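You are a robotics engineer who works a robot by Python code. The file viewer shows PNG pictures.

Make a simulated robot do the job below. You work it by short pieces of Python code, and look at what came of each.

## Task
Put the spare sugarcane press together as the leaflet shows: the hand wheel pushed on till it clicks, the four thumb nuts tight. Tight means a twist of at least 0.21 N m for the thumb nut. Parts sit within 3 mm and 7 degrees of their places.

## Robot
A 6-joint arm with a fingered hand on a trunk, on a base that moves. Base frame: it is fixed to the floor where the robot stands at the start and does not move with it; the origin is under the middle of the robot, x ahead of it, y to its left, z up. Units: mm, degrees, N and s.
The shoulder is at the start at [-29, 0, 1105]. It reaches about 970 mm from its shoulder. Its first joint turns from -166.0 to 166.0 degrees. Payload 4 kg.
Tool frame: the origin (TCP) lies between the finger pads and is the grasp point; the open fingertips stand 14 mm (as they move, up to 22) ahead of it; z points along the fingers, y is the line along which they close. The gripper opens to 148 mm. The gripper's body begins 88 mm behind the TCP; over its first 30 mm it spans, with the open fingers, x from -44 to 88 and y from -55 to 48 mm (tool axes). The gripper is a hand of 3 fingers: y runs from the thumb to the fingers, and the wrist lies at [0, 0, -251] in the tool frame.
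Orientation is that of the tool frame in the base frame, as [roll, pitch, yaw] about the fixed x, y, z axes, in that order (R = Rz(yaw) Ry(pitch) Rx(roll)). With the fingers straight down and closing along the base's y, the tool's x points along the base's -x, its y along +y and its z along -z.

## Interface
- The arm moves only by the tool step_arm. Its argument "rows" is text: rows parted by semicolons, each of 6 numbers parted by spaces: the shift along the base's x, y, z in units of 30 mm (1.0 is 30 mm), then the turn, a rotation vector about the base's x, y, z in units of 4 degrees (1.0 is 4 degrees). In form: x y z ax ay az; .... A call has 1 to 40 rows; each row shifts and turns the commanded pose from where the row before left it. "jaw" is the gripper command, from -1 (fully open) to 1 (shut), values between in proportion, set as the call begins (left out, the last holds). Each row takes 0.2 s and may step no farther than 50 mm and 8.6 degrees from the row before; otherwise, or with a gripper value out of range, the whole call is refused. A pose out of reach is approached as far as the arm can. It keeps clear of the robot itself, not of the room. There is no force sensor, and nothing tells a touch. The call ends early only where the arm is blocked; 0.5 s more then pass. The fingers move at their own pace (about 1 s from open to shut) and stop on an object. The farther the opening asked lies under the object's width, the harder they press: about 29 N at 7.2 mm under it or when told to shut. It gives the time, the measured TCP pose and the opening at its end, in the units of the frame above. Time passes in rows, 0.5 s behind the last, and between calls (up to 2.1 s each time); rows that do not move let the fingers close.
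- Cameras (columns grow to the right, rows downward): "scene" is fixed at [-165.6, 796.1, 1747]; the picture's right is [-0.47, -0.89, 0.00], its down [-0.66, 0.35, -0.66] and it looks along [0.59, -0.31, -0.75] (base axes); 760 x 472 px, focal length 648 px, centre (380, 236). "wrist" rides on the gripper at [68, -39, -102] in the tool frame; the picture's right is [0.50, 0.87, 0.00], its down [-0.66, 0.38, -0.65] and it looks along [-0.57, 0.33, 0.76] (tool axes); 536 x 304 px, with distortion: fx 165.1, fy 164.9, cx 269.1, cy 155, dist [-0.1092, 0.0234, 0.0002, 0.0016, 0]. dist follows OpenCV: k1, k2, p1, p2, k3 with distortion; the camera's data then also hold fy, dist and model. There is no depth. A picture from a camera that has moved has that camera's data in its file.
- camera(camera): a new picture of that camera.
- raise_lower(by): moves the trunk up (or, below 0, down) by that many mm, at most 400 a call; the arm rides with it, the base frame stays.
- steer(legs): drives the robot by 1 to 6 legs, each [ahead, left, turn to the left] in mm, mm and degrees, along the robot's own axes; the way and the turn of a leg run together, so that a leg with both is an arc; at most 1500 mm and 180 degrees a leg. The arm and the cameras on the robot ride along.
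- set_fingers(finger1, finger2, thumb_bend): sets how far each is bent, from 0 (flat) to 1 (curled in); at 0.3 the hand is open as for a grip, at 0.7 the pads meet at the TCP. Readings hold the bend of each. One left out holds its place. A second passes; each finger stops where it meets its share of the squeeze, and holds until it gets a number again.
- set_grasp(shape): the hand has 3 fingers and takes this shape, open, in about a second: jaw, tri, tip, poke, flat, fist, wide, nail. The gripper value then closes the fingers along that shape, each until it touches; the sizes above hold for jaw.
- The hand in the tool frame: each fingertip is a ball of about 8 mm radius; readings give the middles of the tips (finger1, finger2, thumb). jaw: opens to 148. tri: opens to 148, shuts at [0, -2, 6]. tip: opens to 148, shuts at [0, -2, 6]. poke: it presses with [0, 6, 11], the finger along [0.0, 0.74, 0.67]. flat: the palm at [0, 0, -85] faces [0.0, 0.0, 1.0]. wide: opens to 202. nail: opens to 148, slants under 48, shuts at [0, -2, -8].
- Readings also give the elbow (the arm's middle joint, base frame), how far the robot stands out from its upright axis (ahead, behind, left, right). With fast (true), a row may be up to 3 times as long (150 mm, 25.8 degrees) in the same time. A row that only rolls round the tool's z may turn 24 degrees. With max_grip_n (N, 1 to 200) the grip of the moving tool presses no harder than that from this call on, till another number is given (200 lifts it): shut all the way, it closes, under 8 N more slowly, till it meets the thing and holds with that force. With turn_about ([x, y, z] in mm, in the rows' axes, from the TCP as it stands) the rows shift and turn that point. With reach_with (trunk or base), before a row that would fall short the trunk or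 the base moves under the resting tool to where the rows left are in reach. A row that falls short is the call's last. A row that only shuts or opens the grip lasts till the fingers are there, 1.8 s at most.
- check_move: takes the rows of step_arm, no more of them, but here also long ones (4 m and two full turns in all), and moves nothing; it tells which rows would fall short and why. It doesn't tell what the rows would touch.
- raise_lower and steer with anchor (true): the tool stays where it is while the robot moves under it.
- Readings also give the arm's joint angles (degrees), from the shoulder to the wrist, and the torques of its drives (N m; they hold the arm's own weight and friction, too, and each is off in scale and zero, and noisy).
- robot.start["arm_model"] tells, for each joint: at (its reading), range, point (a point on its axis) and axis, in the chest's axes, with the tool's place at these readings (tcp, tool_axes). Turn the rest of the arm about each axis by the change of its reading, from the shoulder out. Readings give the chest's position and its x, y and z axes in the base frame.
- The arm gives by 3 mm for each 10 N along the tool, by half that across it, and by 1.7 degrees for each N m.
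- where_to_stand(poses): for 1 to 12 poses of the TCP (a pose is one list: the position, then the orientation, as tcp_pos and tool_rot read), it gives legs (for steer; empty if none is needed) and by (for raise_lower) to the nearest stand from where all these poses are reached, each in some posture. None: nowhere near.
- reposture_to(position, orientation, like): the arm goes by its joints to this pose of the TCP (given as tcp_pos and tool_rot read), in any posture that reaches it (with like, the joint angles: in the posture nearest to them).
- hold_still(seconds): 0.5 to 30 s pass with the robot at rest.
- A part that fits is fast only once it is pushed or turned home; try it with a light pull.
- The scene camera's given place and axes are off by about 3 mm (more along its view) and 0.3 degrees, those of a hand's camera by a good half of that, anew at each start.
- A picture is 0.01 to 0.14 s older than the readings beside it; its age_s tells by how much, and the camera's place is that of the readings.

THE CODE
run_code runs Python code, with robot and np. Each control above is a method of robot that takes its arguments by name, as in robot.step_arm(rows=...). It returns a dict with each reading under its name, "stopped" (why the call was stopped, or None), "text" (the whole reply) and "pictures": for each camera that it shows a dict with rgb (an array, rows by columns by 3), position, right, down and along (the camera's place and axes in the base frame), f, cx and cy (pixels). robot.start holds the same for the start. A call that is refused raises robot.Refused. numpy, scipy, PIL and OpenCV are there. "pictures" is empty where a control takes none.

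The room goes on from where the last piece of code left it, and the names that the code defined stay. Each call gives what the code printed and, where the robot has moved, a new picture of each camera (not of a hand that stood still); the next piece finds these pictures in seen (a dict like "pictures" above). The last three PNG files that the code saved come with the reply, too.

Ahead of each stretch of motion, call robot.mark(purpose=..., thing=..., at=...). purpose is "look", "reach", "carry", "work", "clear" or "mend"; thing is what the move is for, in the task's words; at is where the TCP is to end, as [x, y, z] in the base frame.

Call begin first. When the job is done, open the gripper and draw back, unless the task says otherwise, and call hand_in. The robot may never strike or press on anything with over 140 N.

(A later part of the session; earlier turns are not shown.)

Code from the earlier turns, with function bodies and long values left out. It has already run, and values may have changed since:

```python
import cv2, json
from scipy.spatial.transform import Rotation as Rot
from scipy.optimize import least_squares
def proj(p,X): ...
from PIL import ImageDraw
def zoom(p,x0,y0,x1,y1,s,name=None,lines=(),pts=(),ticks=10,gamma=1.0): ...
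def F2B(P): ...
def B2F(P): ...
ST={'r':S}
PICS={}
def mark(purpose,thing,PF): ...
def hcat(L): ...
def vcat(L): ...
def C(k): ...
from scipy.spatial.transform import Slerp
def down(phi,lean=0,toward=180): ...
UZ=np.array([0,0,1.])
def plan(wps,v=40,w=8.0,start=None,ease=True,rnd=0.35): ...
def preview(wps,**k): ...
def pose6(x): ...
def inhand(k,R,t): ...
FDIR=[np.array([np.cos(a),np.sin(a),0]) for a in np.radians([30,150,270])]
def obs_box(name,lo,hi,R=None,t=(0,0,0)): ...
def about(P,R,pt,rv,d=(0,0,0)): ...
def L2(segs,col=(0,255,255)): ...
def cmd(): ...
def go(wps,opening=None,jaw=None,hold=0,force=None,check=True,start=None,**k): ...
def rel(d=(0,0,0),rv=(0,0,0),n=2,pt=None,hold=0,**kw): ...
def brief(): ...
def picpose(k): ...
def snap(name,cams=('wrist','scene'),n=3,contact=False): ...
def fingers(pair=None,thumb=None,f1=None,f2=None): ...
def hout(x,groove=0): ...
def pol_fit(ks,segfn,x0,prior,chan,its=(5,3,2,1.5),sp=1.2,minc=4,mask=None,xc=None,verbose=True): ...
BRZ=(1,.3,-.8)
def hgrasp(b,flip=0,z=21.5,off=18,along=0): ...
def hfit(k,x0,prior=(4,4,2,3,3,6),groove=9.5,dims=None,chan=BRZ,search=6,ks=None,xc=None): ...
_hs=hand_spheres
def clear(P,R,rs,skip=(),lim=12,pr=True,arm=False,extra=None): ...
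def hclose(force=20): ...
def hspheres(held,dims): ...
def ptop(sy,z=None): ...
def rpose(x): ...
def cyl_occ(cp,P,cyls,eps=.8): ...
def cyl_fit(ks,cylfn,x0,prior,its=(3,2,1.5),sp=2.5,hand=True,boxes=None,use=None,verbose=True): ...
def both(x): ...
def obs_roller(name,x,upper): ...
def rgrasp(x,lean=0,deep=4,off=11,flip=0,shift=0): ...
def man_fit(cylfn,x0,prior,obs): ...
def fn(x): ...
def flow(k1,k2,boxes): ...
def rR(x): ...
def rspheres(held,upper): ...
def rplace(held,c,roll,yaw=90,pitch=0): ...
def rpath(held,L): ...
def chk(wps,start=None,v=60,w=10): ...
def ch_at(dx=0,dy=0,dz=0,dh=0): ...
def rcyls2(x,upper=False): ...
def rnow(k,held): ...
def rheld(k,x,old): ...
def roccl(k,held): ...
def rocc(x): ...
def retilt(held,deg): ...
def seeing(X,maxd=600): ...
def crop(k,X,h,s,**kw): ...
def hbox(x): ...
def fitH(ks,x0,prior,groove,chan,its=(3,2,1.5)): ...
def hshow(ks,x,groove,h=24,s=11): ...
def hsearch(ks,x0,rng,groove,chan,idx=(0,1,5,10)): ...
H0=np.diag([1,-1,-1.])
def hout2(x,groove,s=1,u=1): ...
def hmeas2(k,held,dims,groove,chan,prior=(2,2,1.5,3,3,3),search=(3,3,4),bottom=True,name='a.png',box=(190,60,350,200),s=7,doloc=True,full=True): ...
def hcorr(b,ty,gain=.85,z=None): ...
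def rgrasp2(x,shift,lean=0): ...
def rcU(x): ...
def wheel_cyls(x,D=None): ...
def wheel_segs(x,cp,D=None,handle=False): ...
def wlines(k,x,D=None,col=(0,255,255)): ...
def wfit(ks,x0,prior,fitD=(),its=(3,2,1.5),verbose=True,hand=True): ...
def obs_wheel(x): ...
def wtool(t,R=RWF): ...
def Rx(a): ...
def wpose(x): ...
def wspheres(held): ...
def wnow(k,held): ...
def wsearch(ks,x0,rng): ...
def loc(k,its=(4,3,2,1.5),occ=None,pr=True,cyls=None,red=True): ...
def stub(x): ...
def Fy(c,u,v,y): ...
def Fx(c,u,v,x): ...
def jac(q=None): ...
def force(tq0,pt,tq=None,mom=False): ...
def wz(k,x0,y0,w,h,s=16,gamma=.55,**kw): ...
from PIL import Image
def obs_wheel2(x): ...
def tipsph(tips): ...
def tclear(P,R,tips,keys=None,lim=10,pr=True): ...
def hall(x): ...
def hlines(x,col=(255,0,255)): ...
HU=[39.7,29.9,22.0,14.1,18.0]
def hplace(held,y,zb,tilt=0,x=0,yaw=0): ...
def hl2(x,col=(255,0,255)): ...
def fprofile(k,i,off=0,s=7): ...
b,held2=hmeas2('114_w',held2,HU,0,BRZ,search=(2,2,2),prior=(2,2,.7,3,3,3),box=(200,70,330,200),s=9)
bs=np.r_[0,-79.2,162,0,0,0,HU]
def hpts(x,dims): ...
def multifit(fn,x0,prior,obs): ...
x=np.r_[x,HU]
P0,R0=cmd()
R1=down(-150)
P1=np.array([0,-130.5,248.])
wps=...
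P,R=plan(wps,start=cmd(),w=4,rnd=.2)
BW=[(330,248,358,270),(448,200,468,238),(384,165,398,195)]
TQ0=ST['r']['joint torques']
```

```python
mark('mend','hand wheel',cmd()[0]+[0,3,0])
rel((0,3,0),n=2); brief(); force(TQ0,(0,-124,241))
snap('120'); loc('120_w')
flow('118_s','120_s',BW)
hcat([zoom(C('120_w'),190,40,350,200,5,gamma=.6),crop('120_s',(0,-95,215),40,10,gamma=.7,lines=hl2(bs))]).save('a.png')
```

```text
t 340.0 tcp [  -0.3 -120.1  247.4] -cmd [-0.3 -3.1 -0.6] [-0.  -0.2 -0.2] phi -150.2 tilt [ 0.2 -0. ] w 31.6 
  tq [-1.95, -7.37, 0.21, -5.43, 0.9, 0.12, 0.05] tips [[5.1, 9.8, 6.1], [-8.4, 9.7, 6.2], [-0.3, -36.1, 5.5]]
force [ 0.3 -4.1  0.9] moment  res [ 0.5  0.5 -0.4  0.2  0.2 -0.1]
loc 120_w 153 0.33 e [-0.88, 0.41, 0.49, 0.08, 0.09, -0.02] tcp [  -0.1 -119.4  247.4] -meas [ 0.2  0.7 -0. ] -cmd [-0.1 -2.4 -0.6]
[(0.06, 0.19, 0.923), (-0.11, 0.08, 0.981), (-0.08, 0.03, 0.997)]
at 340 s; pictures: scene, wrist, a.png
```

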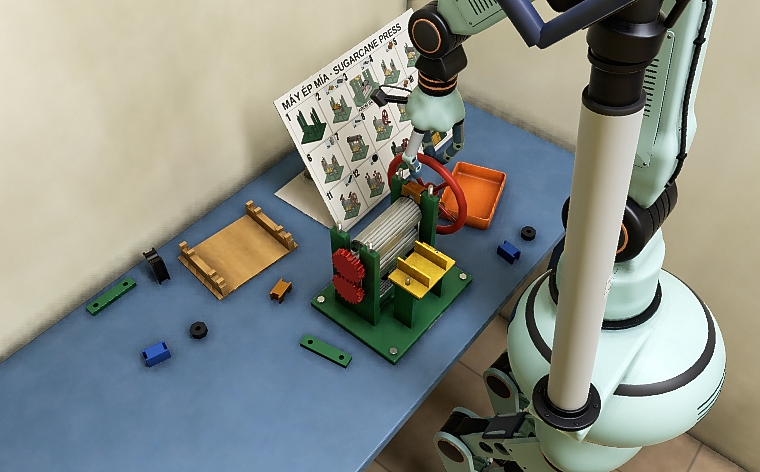

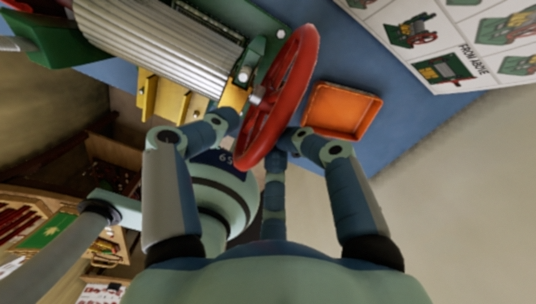

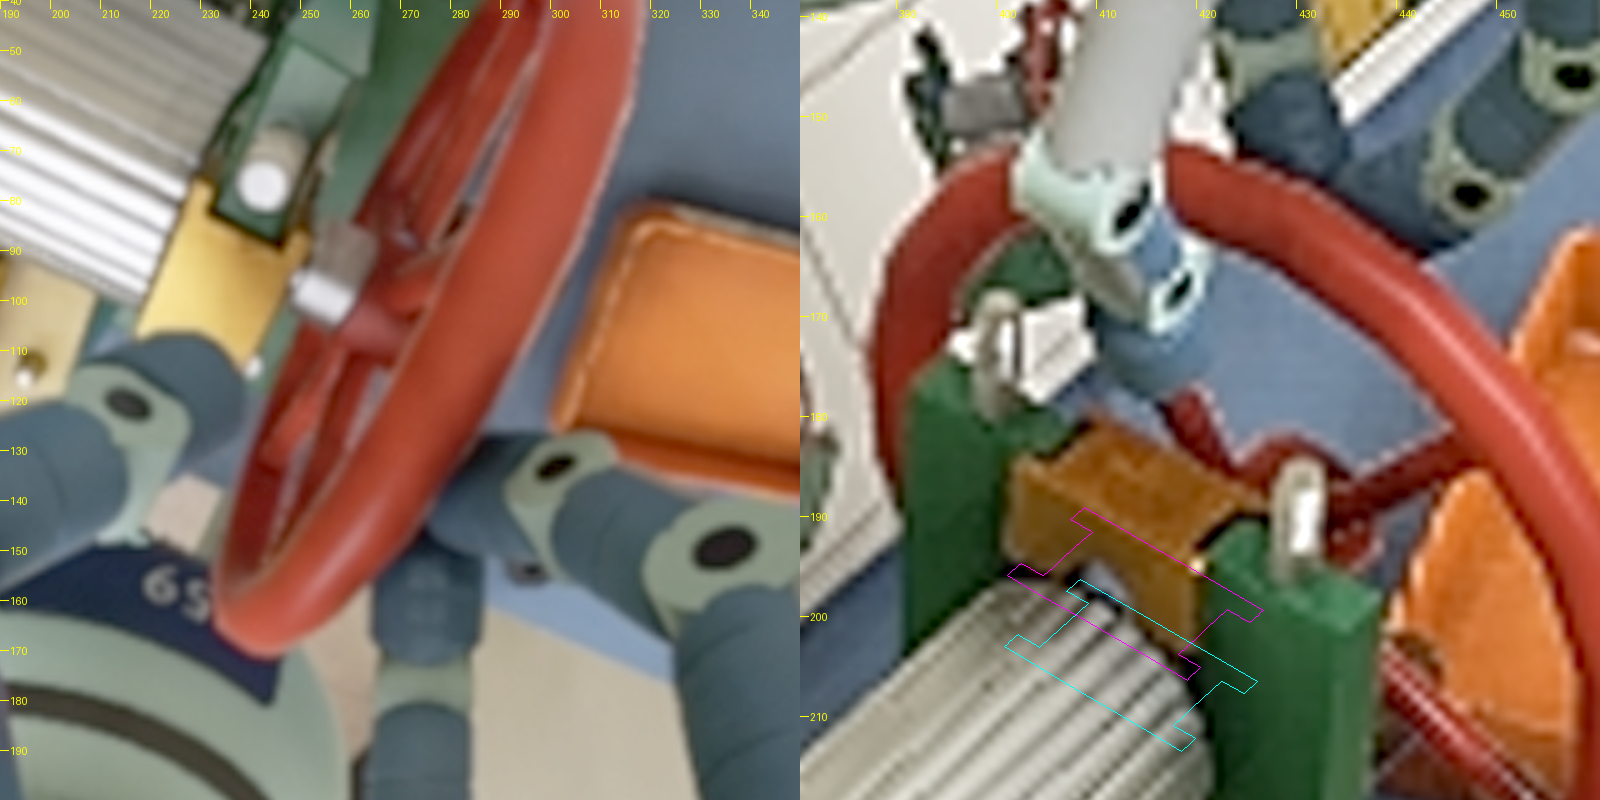

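```python
mark('mend','hand wheel',cmd()[0]+[0,3,0])
rel((0,3.2,0),n=2); brief(); force(TQ0,(0,-124,241))
snap('121'); loc('121_w')
flow('118_s','121_s',BW)
hcat([zoom(C('121_w'),190,40,350,200,5,gamma=.6),crop('121_s',(0,-95,215),40,10,gamma=.7,lines=hl2(bs))]).save('a.png')
```

```text
t 340.8 tcp [   1.  -114.3  247.3] -cmd [ 1.  -0.4 -0.7] [-0.1 -0.2 -0.2] phi -150.2 tilt [ 0.2 -0.1] w 33.2 
  tq [-2.67, -6.45, 0.16, -5.01, 1.24, -0.03, 0.06] tips [[6.3, 11.4, 5.5], [-7.9, 11.2, 6.2], [-0.3, -36.1, 5.5]]
force [-0.2 -6.   3.7] moment  res [ 0.3  0.7 -0.6  0.1  0.2  0.3]
loc 121_w 154 0.34 e [-0.1, 0.61, 0.45, 0.07, 0.14, -0.11] tcp [  -0.8 -116.5  247.7] -meas [-1.8 -2.3  0.4] -cmd [-0.8 -2.7 -0.3]
[(-0.14, 0.36, 0.843), (-0.43, 0.5, 0.946), (-0.37, 0.08, 0.974)]
at 341 s; pictures: scene, wrist, a.png
```

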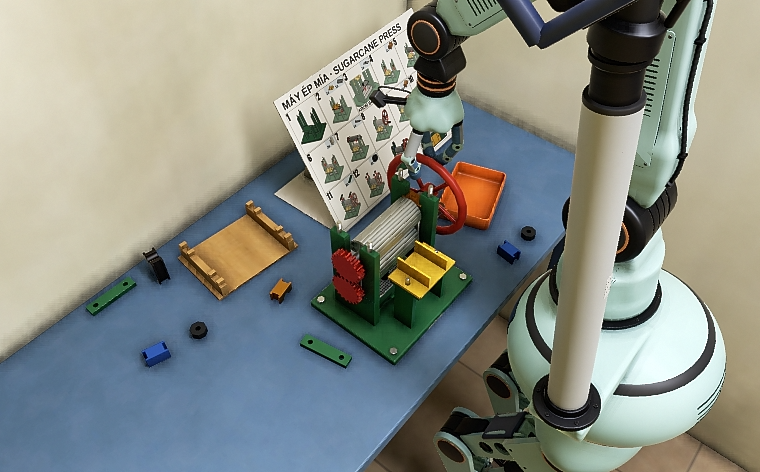

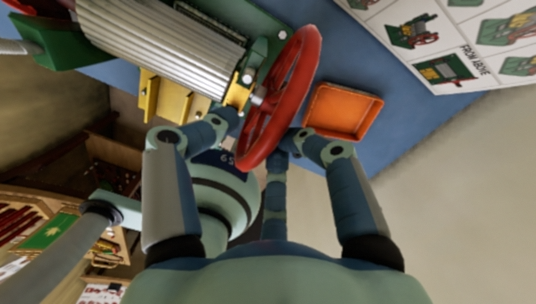

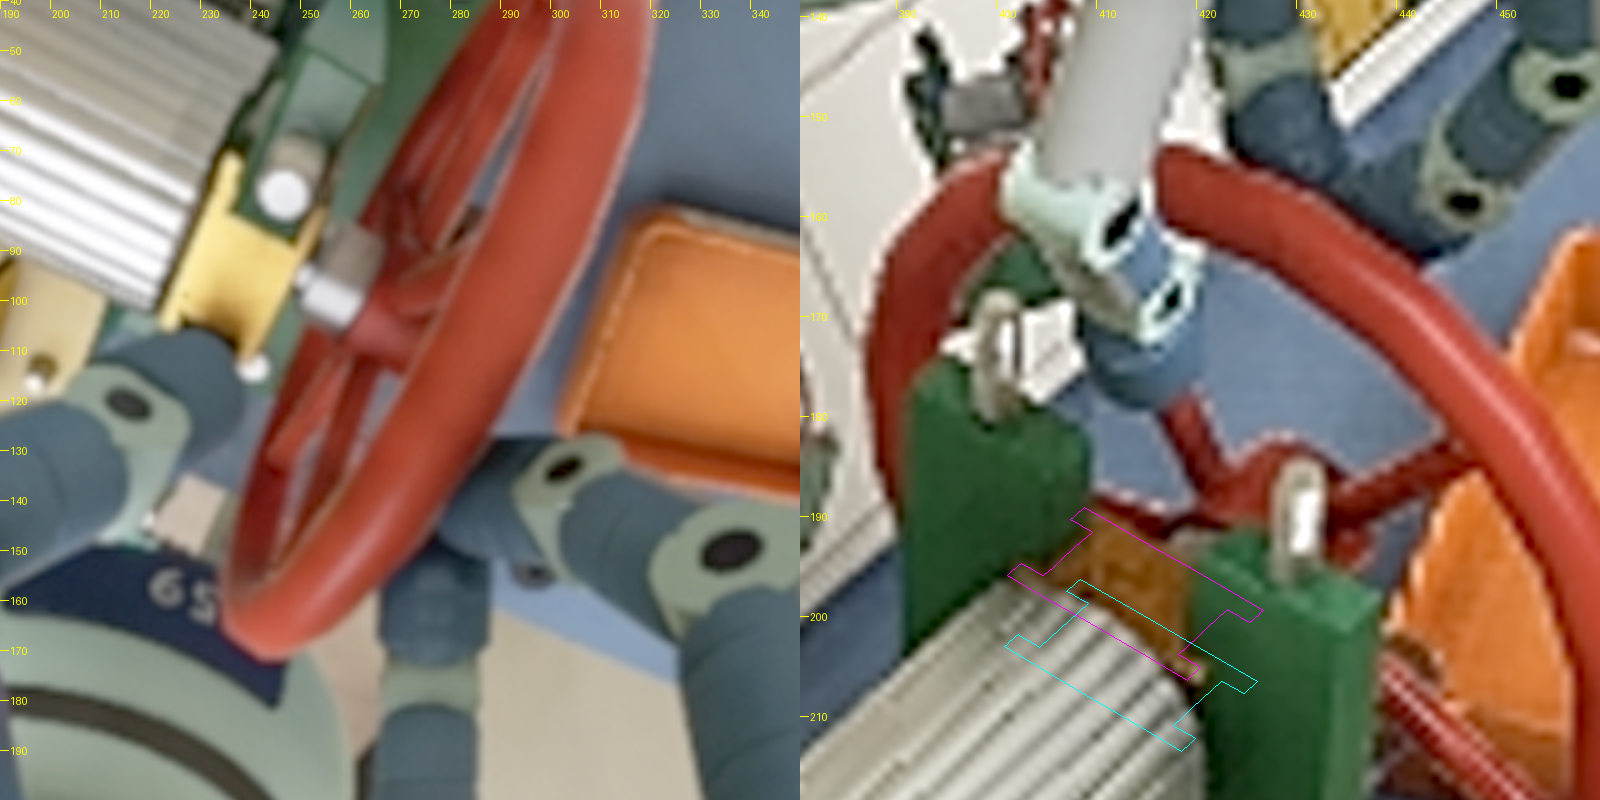

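```python
def rimy(k,pr=True):
    x=wfit([k],np.r_[-0.7,-107,161.8,0,0,0],[.05,3,.05,.05,.05,.05],verbose=False); return round(float(x[1]),2)
print({k:rimy(k) for k in ['105_s','107_s','108_s','110_s','117_s','121_s']})
flow('105_s','121_s',[(448,200,468,238)]); flow('107_s','121_s',[(448,200,468,238)])
```

```text
{'105_s': -103.65, '107_s': -108.82, '108_s': -108.68, '110_s': -108.68, '117_s': -109.09, '121_s': -107.16}
[(1.89, -0.24, 0.824)]
[(-0.32, 0.31, 0.845)]
at 341 s; pictures: none, as the robot has not moved
```

```python
print(seeing((138,135,18),400))
bz=hsearch(['121_s'],np.r_[138,135,0,0,0,90,HU],(8,8,30),0,BRZ,idx=(0,1,5))
ks=[k for d,k,uv in seeing((138,135,18),300)][:4]
hshow(['121_s']+ks,bz,0).save('a.png')
obs_wheel2(np.r_[0,-107.3,162,0,0,0])
```

```text
[(155, '35_w', [169.0, 153.0]), (157, '36_w', [162.0, 147.0]), (158, '34_w', [180.0, 112.0]), (163, '33_w', [177.0, 164.0]), (165, '91_w', [152.0, 56.0]), (174, '37_w', [176.0, 133.0]), (176, '41_w', [438.0, 117.0]), (177, '40_w', [438.0, 117.0]), (186, '42_w', [422.0, 109.0]), (198, '39_w', [407.0, 93.0]), (199, '90_w', [173.0, 48.0]), (240, '15_w', [129.0, 8.0]), (271, '78_w', [66.0, 164.0]), (278, '77_w', [69.0, 154.0]), (295, '97_w', [250.0, 225.0]), (304, '96_w', [251.0, 210.0]), (312, '76_w', [78.0, 110.0]), (313, '94_w', [110.0, 120.0]), (322, '93_w', [111.0, 115.0]), (325, '46_w', [248.0, 157.0]), (349, '8_w', [177.0, 8.0]), (371, '75_w', [78.0, 81.0]), (372, '73_w', [256.0, 56.0]), (373, '6_w', [154.0, 103.0]), (390, '92_w', [131.0, 90.0])]
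search [139.7 135.6 102.9  18. ] 58.5
at 341 s; pictures: none, as the robot has not moved
```

```python
bz=hsearch(['121_s','91_w','90_w','42_w'],bz,(4,4,10),0,BRZ,idx=(0,1,5))
bz=pol_fit(['91_w','90_w','42_w'],lambda x:hout(x,0),bz,[3,3,.3,.3,.3,4]+[.05]*5,BRZ,its=(2,1.5,1.2))
hshow(['121_s','91_w','42_w'],bz,0).save('a.png')
def hgrasp2(b,flip=0,z=21.5,off=18,lean=0,along=0):
    """lean>0: wrist leans toward the pair's side; pivot at block centre line, height 13"""
    P,R=hgrasp(b,flip,z,off,along); piv=np.array([b[0],b[1],13.]); a=np.cross([0,0,1.],R[:,1])
    return about(P,R,piv,a*lean,(0,0,0))
Pg,Rg=hgrasp2(bz,0,21.5,18,7); print(Pg,np.degrees((Rg@UZ)[:2]),[ (Pg+Rg@t).round(1) for t in ([8,4.7,6],[0,-42,5],[5,8,4.5],[0,-23,10])])
```

```text
search [140.  136.  102.9  18. ] 238.0
fit [139.88 135.83   1.2   -0.58  -0.22 102.47  39.68  29.92  22.09  14.12  18.03] [(114, 0.18), (114, 0.16), (114, 0.17)]
[158.3 139.9  19.2] [-6.8 -1.5] [array([160.4, 148.6,  12.7]), array([117. , 130.8,  19.4]), array([164.5, 146.4,  13.8]), array([134.9, 134.7,  12.1])]
at 341 s; pictures: a.png
```

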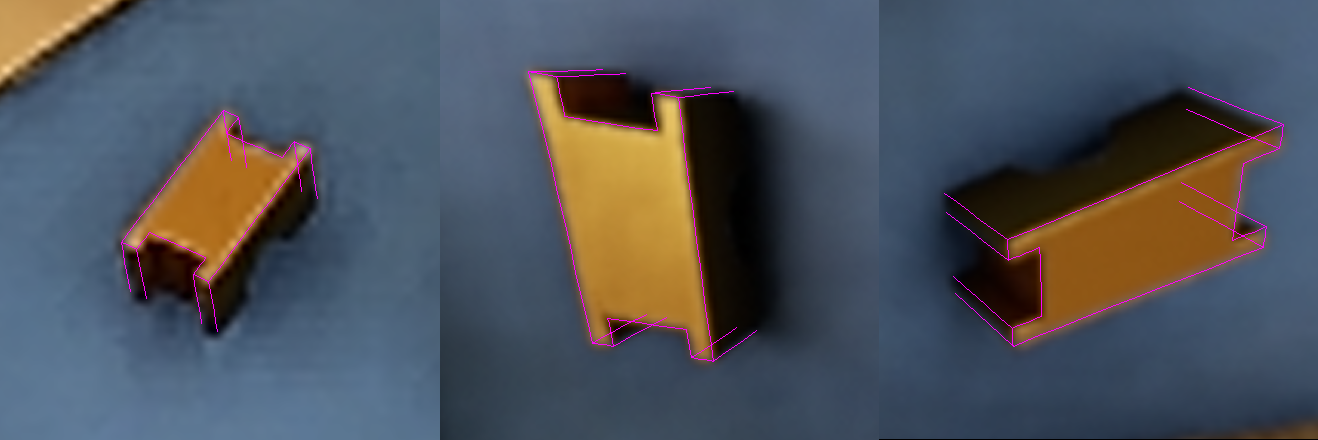

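```python
Pg,Rg=hgrasp2(bz,0,22.5,18,7)
P0,R0=cmd(); Rm=Slerp([0,1],Rot.from_matrix([R0,Rg]))
wps=[(P0+[0,-11,2],R0,10),(P0+[0,-11,34],R0,22),(np.array([70,10,275.]),Rm(.45).as_matrix()),(Pg+[-4,-6,110],Rm(.95).as_matrix()),(Pg+[0,0,32],Rg,30)]
P,R=plan(wps,start=cmd(),v=45,w=10,rnd=.2); clear(P[4:],R[4:],(20,20,40),lim=25,arm=True); preview(wps,start=cmd(),v=45,w=10,rnd=.2); print(P[:8])
mark('reach','upper bronze bearing',wps[-1][0])
go(wps,v=45,w=10,rnd=.2); brief()
snap('122')
print(rimy('122_s'))
b=hfit('122_w',bz,groove=0,dims=HU,prior=(3,3,.5,.3,.3,4),search=3)
hcat([hshow(['122_w'],b,0),crop('122_s',(0,-95,205),40,6,gamma=.7,lines=hl2(bs))]).save('a.png')
```

```text
clear: [('postLB', 9.8, 'thd', 6), ('studLB', 15.3, 'thd', 6), ('whrim', 15.5, 'f2d', 0)]
17 rows; qmin [-27.5  -9.    0.   87.5  -3.   44.4  17. ] qmax [  1.6  45.1   0.  133.8   0.3  55.4  90.5] end [-27.4  45.1   0.   87.5  -3.   46.5  17. ] err 0.0
[[  -0.  -113.8  248. ]
 [  -0.  -116.3  248.5]
 [  -0.  -122.4  252.2]
 [   0.  -124.7  269.2]
 [   6.7 -111.9  280.8]
 [  21.4  -83.7  279.9]
 [  36.5  -54.6  278.4]
 [  51.5  -25.5  276.8]]
Traceback (most recent call last):
  File "code237", line 6, in <module>
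    go(wps,v=45,w=10,rnd=.2); brief()
    ~~^^^^^^^^^^^^^^^^^^^^^^
  File "code53", line 21, in go
    r=step(rows[i:i+40],**kw); kw={}
  File "code53", line 4, in step
    r=upd(robot.step_arm(rows='; '.join(rows),**kw))
          ~~~~~~~~~~~~~~^^^^^^^^^^^^^^^^^^^^^^^^^^^
Refused: row 5 steps farther than a row can; nothing moved
at 341 s; pictures: scene, wrist
```

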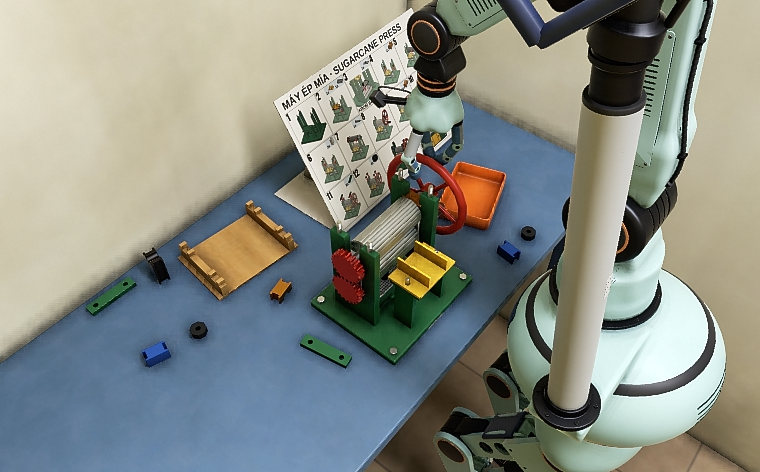

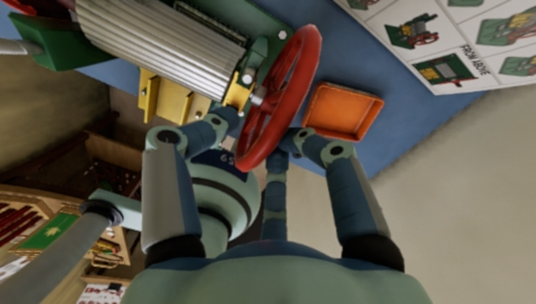

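```python
wps=[(P0+[0,-12,2],R0,10),(P0+[0,-12,36],R0,22),(np.array([95,30,280.]),Rm(.5).as_matrix()),(Pg+[-4,-6,110],Rm(.95).as_matrix()),(Pg+[0,0,32],Rg,30)]
P,R=plan(wps,start=cmd(),v=45,w=8.3,rnd=.2); clear(P[4:],R[4:],(20,20,40),lim=25,arm=True)
go(wps,v=45,w=8.3,rnd=.2); brief()
snap('122')
print(rimy('122_s'))
b=hfit('122_w',bz,groove=0,dims=HU,prior=(3,3,.5,.3,.3,4),search=3)
hcat([hshow(['122_w'],b,0),crop('122_s',(0,-95,205),40,6,gamma=.7,lines=hl2(bs))]).save('a.png')
```

```text
clear: [('whrim', 16.0, 'f2d', 1), ('postLB', 23.9, 'thd', 9)]
t 345.2 tcp [159.1 141.1  53.3] -cmd [0.7 1.1 1.1] [-0.1  0.3  0. ] phi -47.7 tilt [-7.1 -1.6] w 28.9 
  tq [-2.26, -21.28, 0.15, -5.14, 0.1, 0.13, 0.08] tips [[5.8, 6.6, 4.5], [-8.6, 9.2, 6.0], [-0.3, -36.1, 5.5]]
-107.1
fit [140.04 136.38   2.76  -0.6    0.08 102.52  39.71  29.93  22.04  14.1   18.02] [(114, 0.1)]
at 345 s; pictures: scene, wrist, a.png
```

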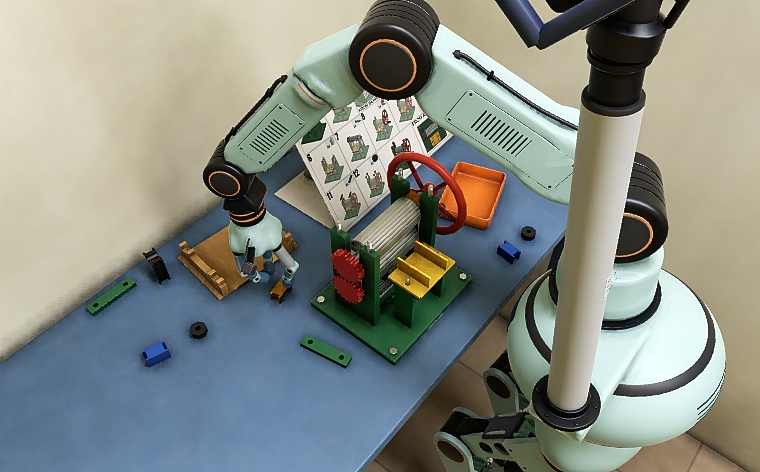

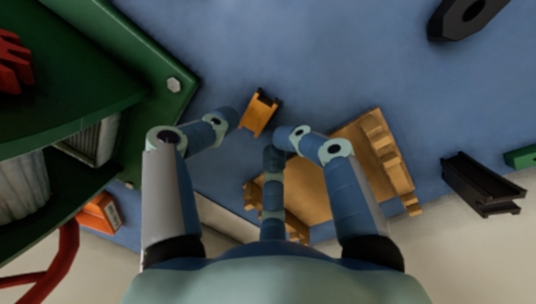

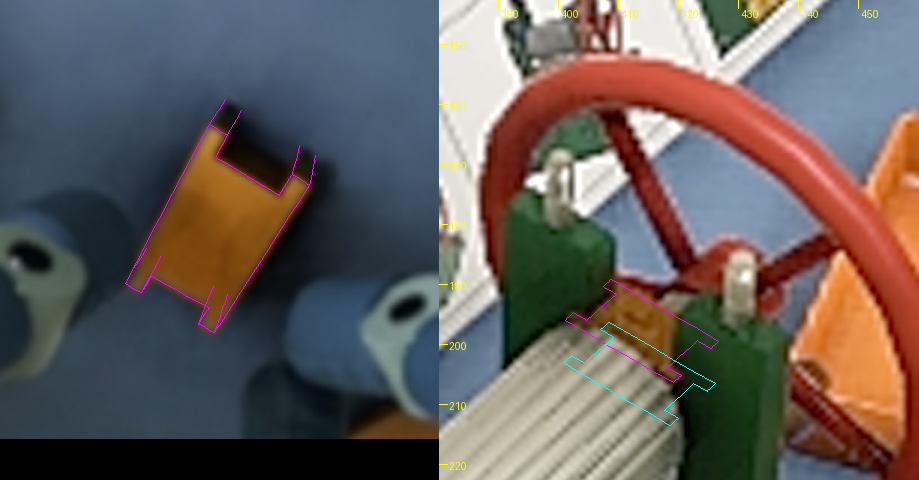

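```python
Pg,Rg=hgrasp2(np.r_[139.9,135.9,0,0,0,102.5],0,22.6,17.5,7); print(Pg)
mark('reach','upper bronze bearing',Pg)
fingers(pair=9,thumb=42)
go([(Pg+Rg[:,2]*-14,Rg),(Pg,Rg,10)],v=18); brief()
snap('123',cams=('wrist',))
b2=hfit('123_w',b,groove=0,dims=HU,prior=(3,3,2,.3,.3,4),search=3); print(inhand('123_w',*pose6(b2))[1])
zoom(C('123_w'),190,60,350,200,5,gamma=.7,lines=hlines(b2)).save('a.png')
```

```text
[158.  139.9  20.4]
t 347.4 tcp [157.1 140.8  18.8] -cmd [-0.9  0.9 -1.6] [-0.1  0.3 -0. ] phi -47.7 tilt [-7.1 -1.6] w 33.3 
  tq [-2.09, -21.03, 0.16, -5.1, 0.14, 0.12, 0.04] tips [[6.6, 5.0, 5.7], [-7.5, 4.9, 6.1], [0.0, -42.8, 5.9]]
fit [139.11 136.48   3.79  -0.55   0.02 102.61  39.69  29.91  22.01  14.1   18.  ] [(114, 0.13)]
[  0.8 -16.9  18.1]
at 347 s; pictures: scene, wrist, a.png
```

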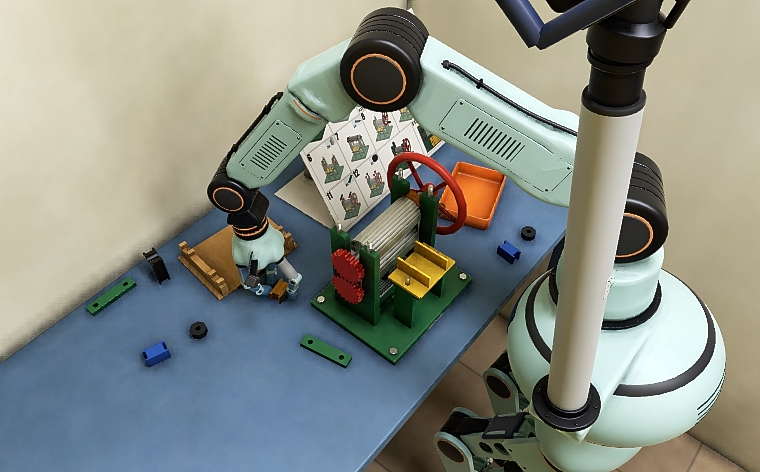

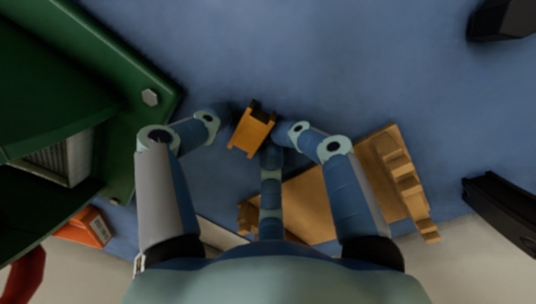

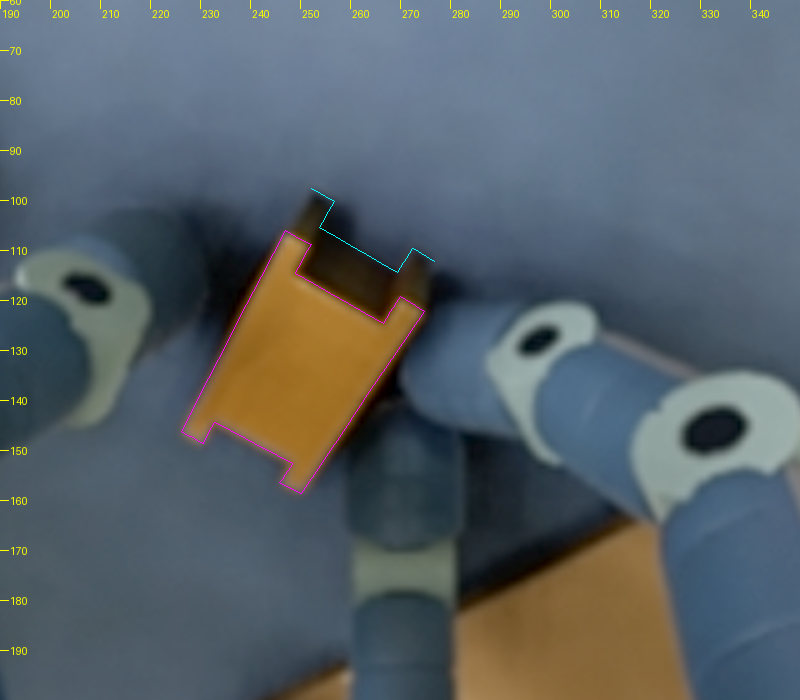

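```python
hclose(18)
mark('carry','upper bronze bearing',(0,72,224))
go([(cmd()[0]+[0,0,24],None)],v=14); brief()
snap('124',cams=('wrist',))
b,held=hmeas2('124_w',(Rx(-8)@H0,np.array([-1,-6,20.])),HU,0,BRZ,doloc=False,search=(4,3,5),box=(215,85,315,180),s=11)
```

```text
t 348.4 tcp [157.2 139.5  20.7] -cmd [-0.8 -0.4  0.3] [-0.1  0.4  0.1] phi -47.6 tilt [-7.2 -1.6] w 18.9 
  tq [-1.7, -20.49, 0.22, -5.48, 0.12, -0.2, -0.01] tips [[6.7, 4.4, 3.0], [-4.2, 4.0, 3.2], [0.0, -29.1, 10.1]]
t 349.1 tcp [157.4 139.4  20.9] -cmd [-0.6 -0.5  0.5] [-0.1  0.3 -0. ] phi -47.7 tilt [-7.1 -1.6] w 11.7 
  tq [-1.93, -20.24, 0.21, -4.73, 0.06, -0.25, 0.06] tips [[9.2, 8.9, 5.9], [-6.3, 7.5, 7.0], [0.2, -26.7, 8.2]]
t 350.1 tcp [156.4 140.8  43.6] -cmd [-1.6  0.9 -0.8] [-0.   0.2 -0. ] phi -47.7 tilt [-7.  -1.6] w 13.1 
  tq [-1.75, -20.66, 0.23, -5.69, 0.21, 0.31, 0.0] tips [[7.9, 8.2, 3.6], [-4.3, 8.2, 5.1], [-0.6, -24.2, 7.9]]
search [149.4 137.  105.4  18. ] 59.9
fit [148.73 137.93  26.57  -0.2    0.39 105.59  39.69  29.92  21.99  14.12  18.01] [(153, 0.18)]
in hand [ 0.1 -7.  18.1] [172.7  -0.8  -3.1]
at 350 s; pictures: scene, wrist, a.png
```

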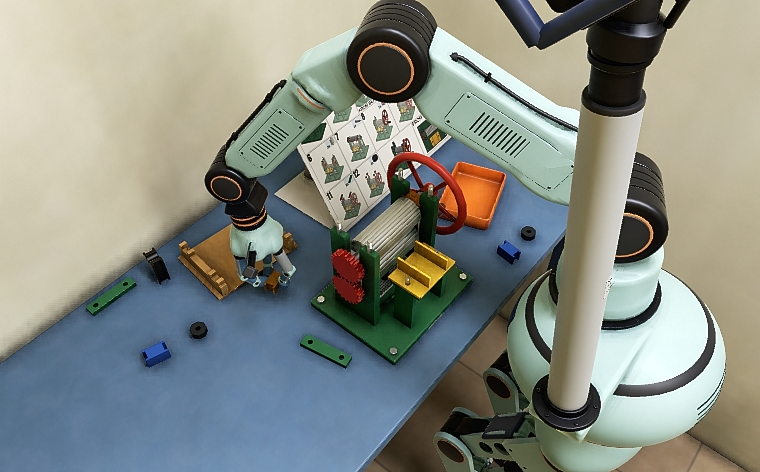

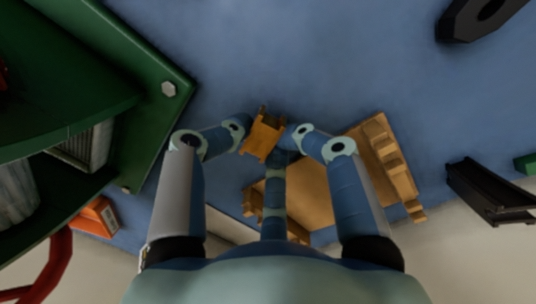

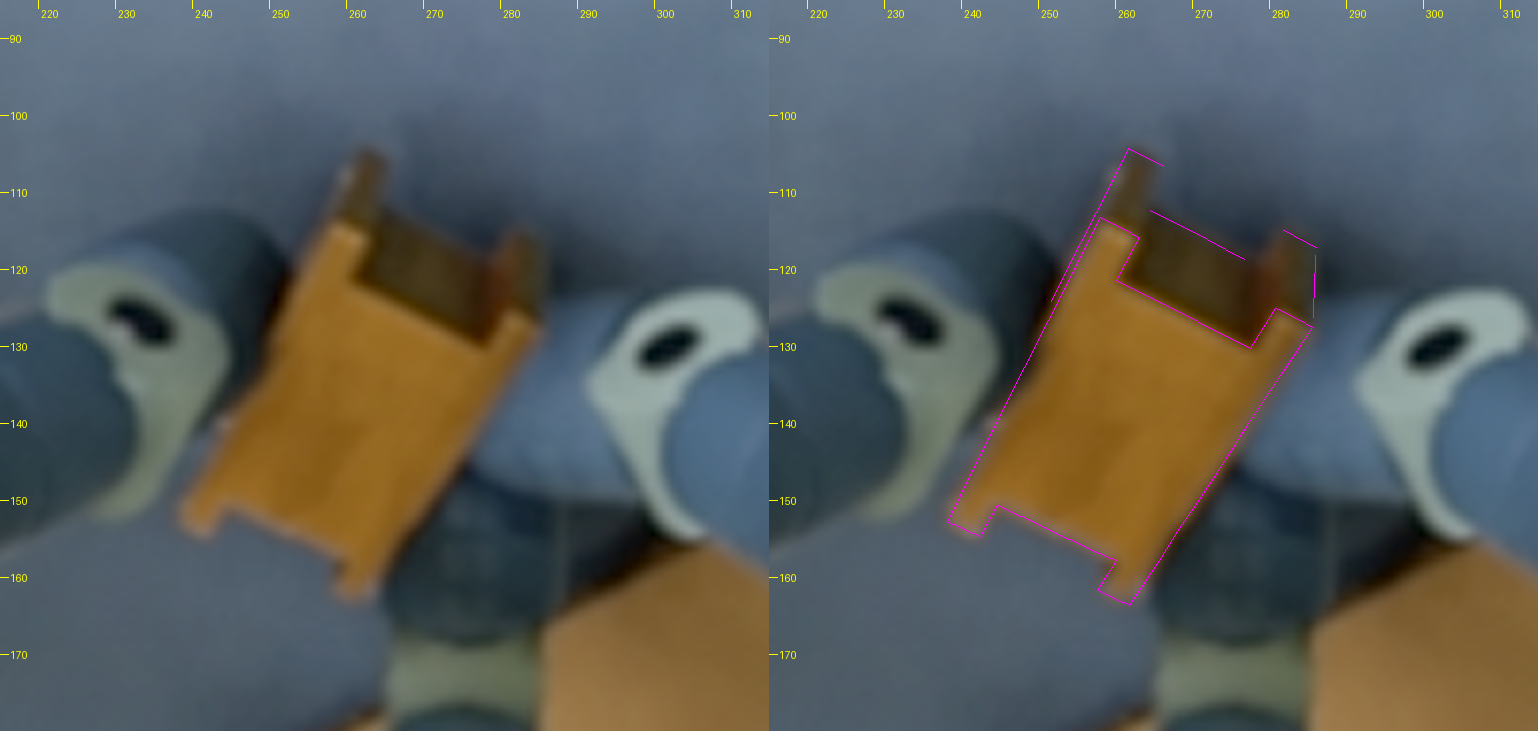

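```python
def fprof2(k,i,off=8,s=4.2):
    P,Rt=picpose(k); u=FDIR[i]; n=np.cross(UZ,u); cam=Rt.T@(B2F(C(k)['position'])-P); n=n*np.sign(n@cam)
    r,z=np.meshgrid(np.arange(0,90,1/s),np.arange(-70,20,1/s)); X=P+(r[...,None]*u+z[...,None]*UZ+n*off)@Rt.T
    uv=proj(C(k),F2B(X.reshape(-1,3))).reshape(r.shape+(2,)).astype(np.float32); im=cv2.remap(C(k)['rgb'],uv[...,0],uv[...,1],cv2.INTER_CUBIC)
    I=Image.fromarray((255*(im/255.)**.7).astype(np.uint8)); d=ImageDraw.Draw(I,'RGBA')
    for a in range(0,90,10): d.line([(a*s,0),(a*s,100*s)],fill=(255,255,0,70)); d.text((a*s+2,2),str(a))
    for a in range(-70,30,10): d.line([(0,(a+70)*s),(90*s,(a+70)*s)],fill=(255,255,0,70)); d.text((2,(a+70)*s+2),str(a))
    t=np.array(PICS[k]['tips'][i]); x,y=(t@u)*s,(t[2]+70)*s; d.ellipse([x-8*s,y-8*s,x+8*s,y+8*s],outline=(0,255,255)); d.text((200,350),'%s r=%.1f z=%.1f'%(k,t@u,t[2]))
    return I
vcat([hcat([fprof2(k,0) for k in ['123_w','108_w','21_w','80_w']]),hcat([fprof2(k,2) for k in ['21_w','80_w','123_w','90_w']])]).save('a.png')
```

```text
at 350 s; pictures: a.png
```

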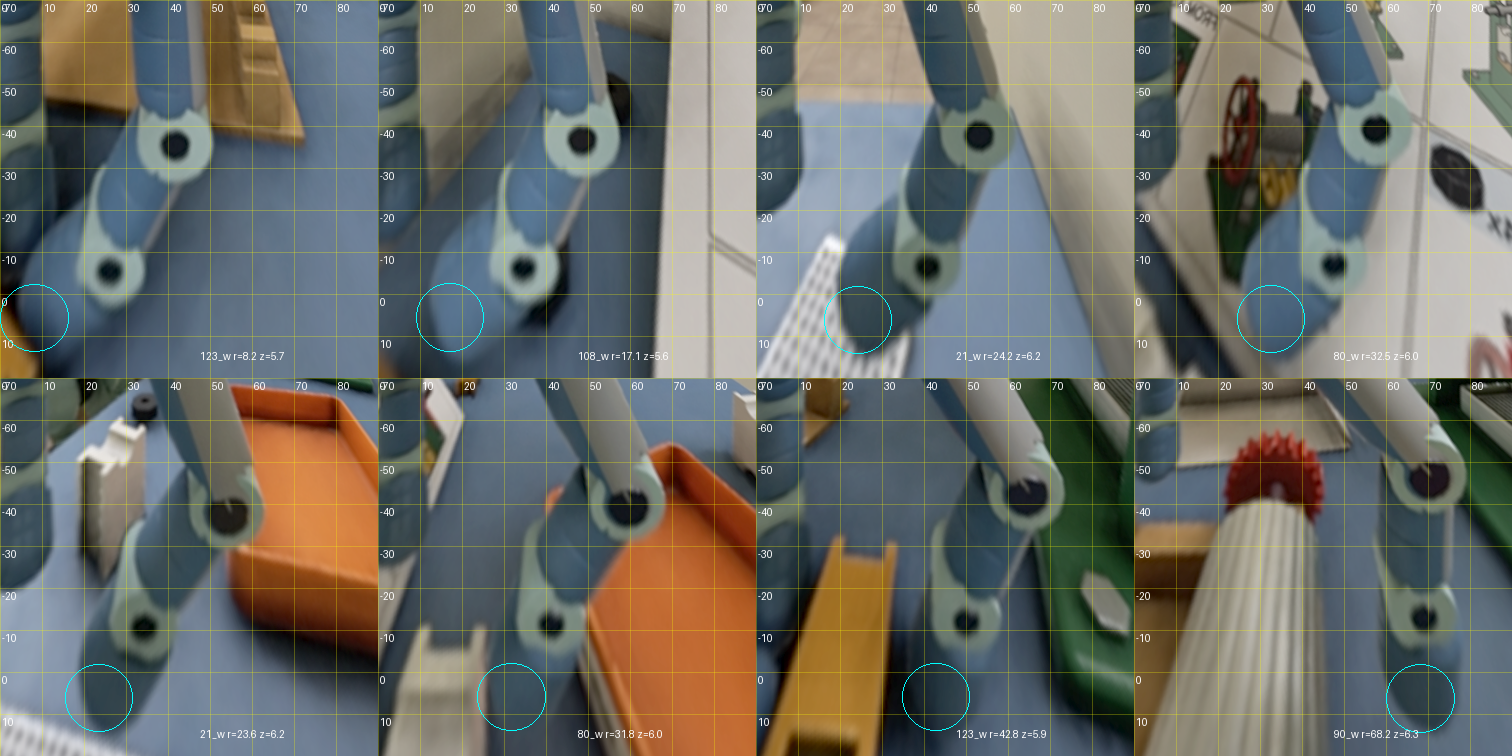

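```python
def fpts2(i,r):
    if i<2:
        D=np.array([np.interp(r,[0,8.2,17.1,24.2,32.5,82],[18,26,34.5,40.7,47.5,87]),np.interp(r,[0,8.2,32.5,82],[-5,-5.3,-6.8,-11])]); M=np.array([np.interp(r,[0,8.2,17.1,24.2,32.5,55,82],[35,41.7,48.5,53,57.3,67,74]),np.interp(r,[0,8.2,24.2,32.5,82],[-35,-35.5,-37.8,-39.3,-48])])
    else:
        D=np.array([np.interp(r,[0,23.6,31.8,42.8,68.2,82],[14,34.3,41.2,50,68.8,79]),np.interp(r,[0,23.6,42.8,82],[-8,-10.8,-12,-13])]); M=np.array([np.interp(r,[0,23.6,31.8,42.8,68.2,82],[38,54.3,59.5,64.3,70.8,72]),np.interp(r,[0,23.6,31.8,42.8,68.2,82],[-35,-37,-39,-42,-45.5,-46])])
    return np.array([40,-91.]),M,D,np.array([r,6.])
def tipsph(tips):
    o=[]
    for i,(n,t,u) in enumerate(zip(('f1','f2','th'),tips,FDIR)):
        t=np.array(t,float); r=t@u; Q=[u*p[0]+UZ*p[1] for p in fpts2(i,r)]; off=t-Q[3]; Q[3]=t+UZ*2.+u*1.; Q[2]=Q[2]+off*.75; Q[1]=Q[1]+off*.5
        for j,(r0,r1,m) in enumerate(((10,9.3,8),(9,8.2,8),(8.5,9.5,6))):
            for s in np.linspace(0,1,m): o.append((n+'pmd'[j],Q[j]+(Q[j+1]-Q[j])*s,r0+(r1-r0)*s))
    return [n for n,_,_ in o],np.array([p for _,p,_ in o]),np.array([r for _,_,r in o],float)
def hand_spheres(rs):
    if np.isscalar(rs): rs=[rs]*3
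    tips=rs if np.ndim(rs)==2 else [u*r+UZ*6 for u,r in zip(FDIR,rs)]
    N,Q,r=_hs(20); r=r.copy(); r[-2:]=(38,38); keep=[i for i,n in enumerate(N) if n[:2] not in('f1','f2','th')]
    n2,q2,r2=tipsph(tips); return n2+[N[i] for i in keep],np.r_[q2,Q[keep]],np.r_[r2,r[keep]]
# check against the rim contact
obs_wheel2(np.r_[0,-109,162,0,0,0])
for k in ['111_w','112_w','113_w','114_w']: print(k,end=' '); tclear(*picpose(k),PICS[k]['tips'],keys=['whrim'])
obs_wheel2(np.r_[0,-107.3,162,0,0,0])
obs_box('brR',(-20,-90.2,162),(20,-68.2,181))
tips=ST['r']['fingertips']
for zb in (212,197): P1,R1=hplace(held,78.8,zb,0); print(P1,end=' '); clear(P1,R1,tips)
P1,R1=hplace(held,78.8,212,0)
P0,R0=cmd(); Rm=Slerp([0,1],Rot.from_matrix([R0,R1]))
wps=[(P0+[-3,0,70],Rm(.12).as_matrix(),30),(np.array([115,125,240.]),Rm(.6).as_matrix()),(np.array([25,88,272.]),Rm(.97).as_matrix()),(P1+[0,0,24],R1,25),(P1,R1,12)]
P,R=plan(wps,start=cmd(),v=40,w=8.3,rnd=.25); clear(P,R,tips,lim=25,arm=True,extra=hspheres(held,HU)); preview(wps,start=cmd(),v=40,w=8.3,rnd=.25)
```

```text
111_w [('whrim', 1.0, 'f2d', 0)]
112_w [('whrim', -0.1, 'f2m', 0)]
113_w [('whrim', 1.3, 'f2m', 0)]
114_w [('whrim', 1.5, 'f2m', 0)]
[ -0.7  69.6 229.1] clear: [('postLF', 11.4, 'f2d', 0)]
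[ -0.7  69.6 214.1] clear: [('rU2', 4.0, 'thd', 0), ('postLF', 4.5, 'f2d', 0), ('postLB', 4.6, 'f1d', 0), ('rU0', 7.3, 'f2d', 0)]
clear: [('postLB', 6.1, 'held', 19), ('postLF', 6.1, 'held', 19), ('studLB', 8.3, 'held', 16), ('studLF', 9.2, 'held', 17), ('rU2', 18.5, 'held', 19), ('cradle', 19.8, 'f2m', 0), ('rU0', 22.1, 'f2d', 19)]
19 rows; qmin [-28.6  -1.3   0.   87.5  -3.   37.6  16.9] qmax [-26.8  45.9   0.  130.    4.1  54.2 118.6] end [-27.8   0.7   0.  130.    3.5  37.6 117.7] err 0.0
at 350 s; pictures: none, as the robot has not moved
```

```python
mark('carry','upper bronze bearing',P1)
go(wps,v=40,w=8.3,rnd=.25); brief()
snap('125')
b,held=hmeas2('125_w',held,HU,0,BRZ,search=(2.5,2.5,3),prior=(2,2,1.,3,3,3),box=(200,70,330,200),s=9)
TQ0=ST['r']['joint torques']
hcat([crop('125_s',(0,79,215),26,12,gamma=.7),crop('125_s',(0,79,215),26,12,gamma=.7,lines=hl2(b)+L2(ptop(1),(255,255,0)))]).save('b.png')
```

```text
t 354.4 tcp [ -0.6  69.2 227.3] -cmd [ 0.1 -0.4 -1.8] [-0.1 -0.1 -0.1] phi -153.4 tilt [0.9 7.2] w 13.4 
  tq [-1.32, -10.29, 0.16, -6.04, 0.12, -0.01, 0.04] tips [[7.6, 6.9, 4.9], [-3.8, 6.6, 5.2], [-0.6, -24.2, 7.9]]
loc 125_w 255 0.36 e [0.08, 0.16, 0.37, 0.01, -0.19, 0.03] tcp [ -0.3  68.7 227. ] -meas [ 0.3 -0.5 -0.3] -cmd [ 0.5 -0.9 -2.1]
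search [ 1.1 78.8 -1.6 18. ] 59.2
fit [ -1.65  77.26 207.43  -2.58  -0.22  -1.09  39.7   29.9   21.95  14.13  17.99] [(132, 0.17)]
in hand [-2.  -6.  20.5] [170.2  -0.5  -1.9]
at 354 s; pictures: scene, wrist, a.png, b.png
```

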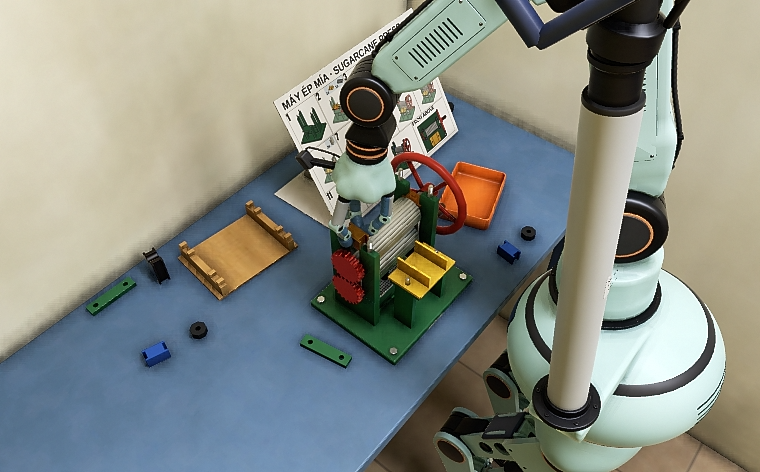

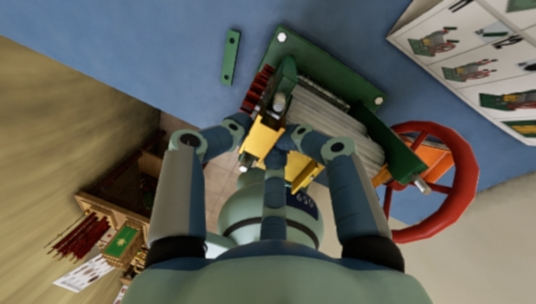

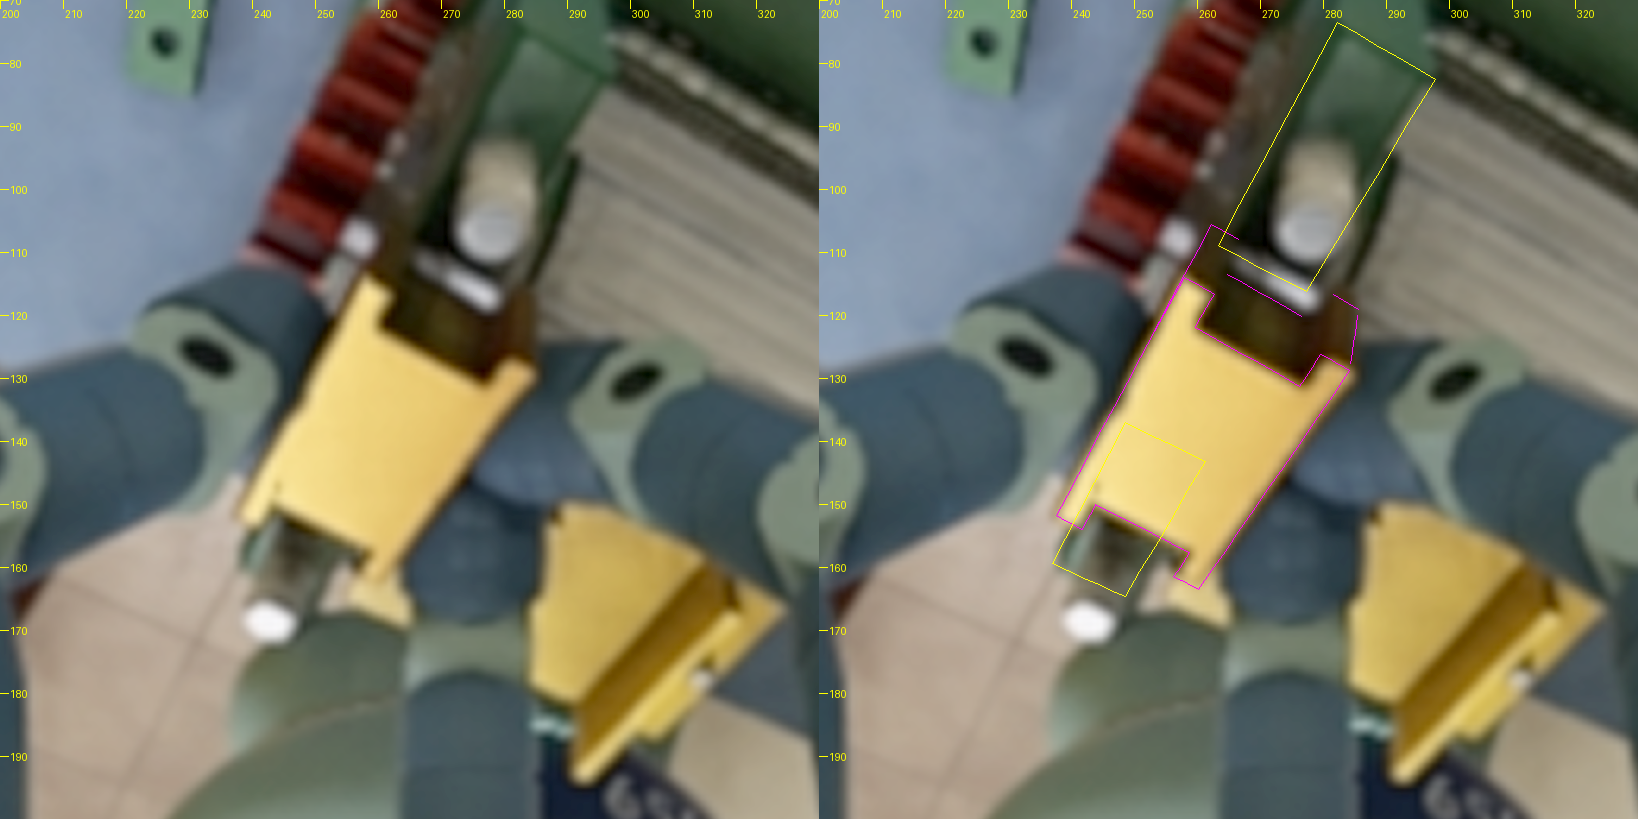

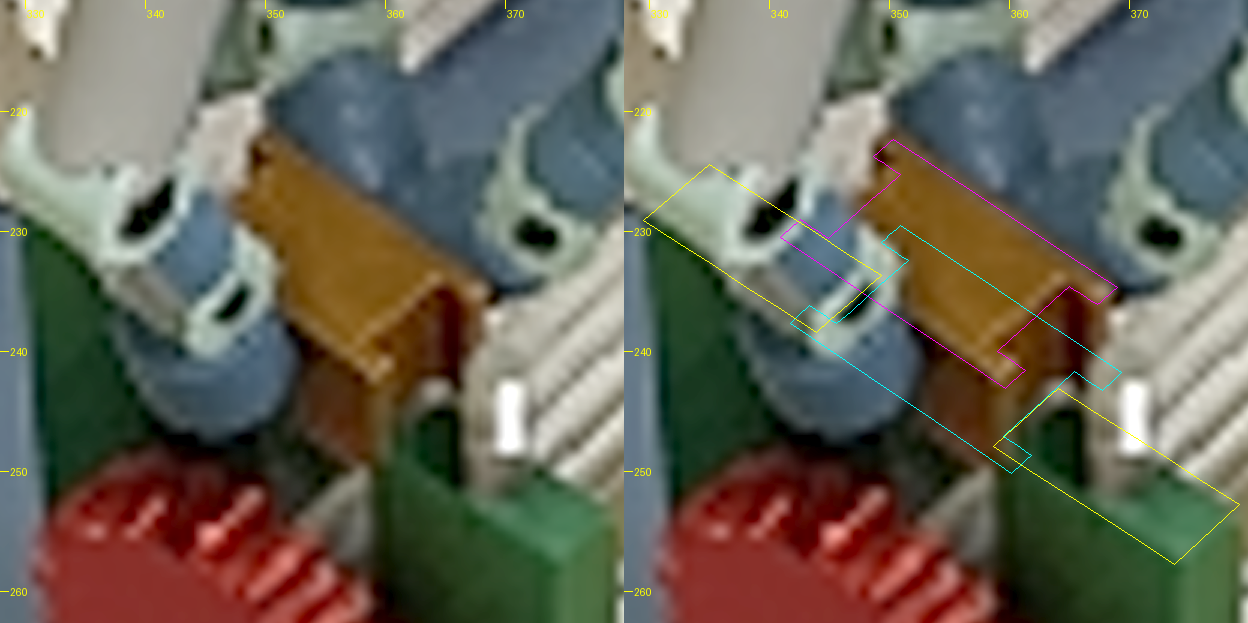

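```python
bb=np.r_[-1.0,77.5,208.4,-2.6,-.2,-1.1]
P0,R0=cmd(); Pa,Ra=about(P0,R0,bb[:3],np.array([2.2,0,1.]),(0.9,1.3,-1))
Pb=Pa+[0,0,-10.5]
mark('carry','upper bronze bearing',Pb)
go([(Pa,Ra,3),(Pb,Ra,4)],w=2,rnd=.1); brief(); force(TQ0,(0,79,205))
snap('126')
b,held2=hmeas2('126_w',held,HU,0,BRZ,search=(2,2,2),prior=(2,2,.7,3,3,3),box=(200,70,330,200),s=7)
```

```text
t 355.8 tcp [  0.1  68.4 217. ] -cmd [-0.2 -1.7 -0.3] [ 0.1 -0.1  0.1] phi -152.3 tilt [0.7 9.5] w 13.3 
  tq [-0.85, -10.31, 0.17, -6.03, 0.42, -0.39, 0.02] tips [[7.6, 6.9, 4.9], [-3.8, 6.6, 5.2], [-0.6, -24.2, 7.9]]
force [-0.8 -2.1  1.5] moment  res [ 2.2 -0.8  1.1  1.  -0.4 -0.9]
loc 126_w 267 0.35 e [-0.48, 0.88, 0.73, 0.11, -0.03, 0.14] tcp [  0.4  68.1 217.9] -meas [ 0.3 -0.2  0.9] -cmd [ 0.1 -1.9  0.6]
search [-0.6 77.8 -0.6 18. ] 60.0
fit [ -1.39  77.94 198.54   0.02   1.05   0.06  39.7   29.92  21.95  14.13  18.  ] [(128, 0.2)]
in hand [-2.2 -6.4 20.7] [170.6  -1.6  -1.7]
at 356 s; pictures: scene, wrist, a.png
```

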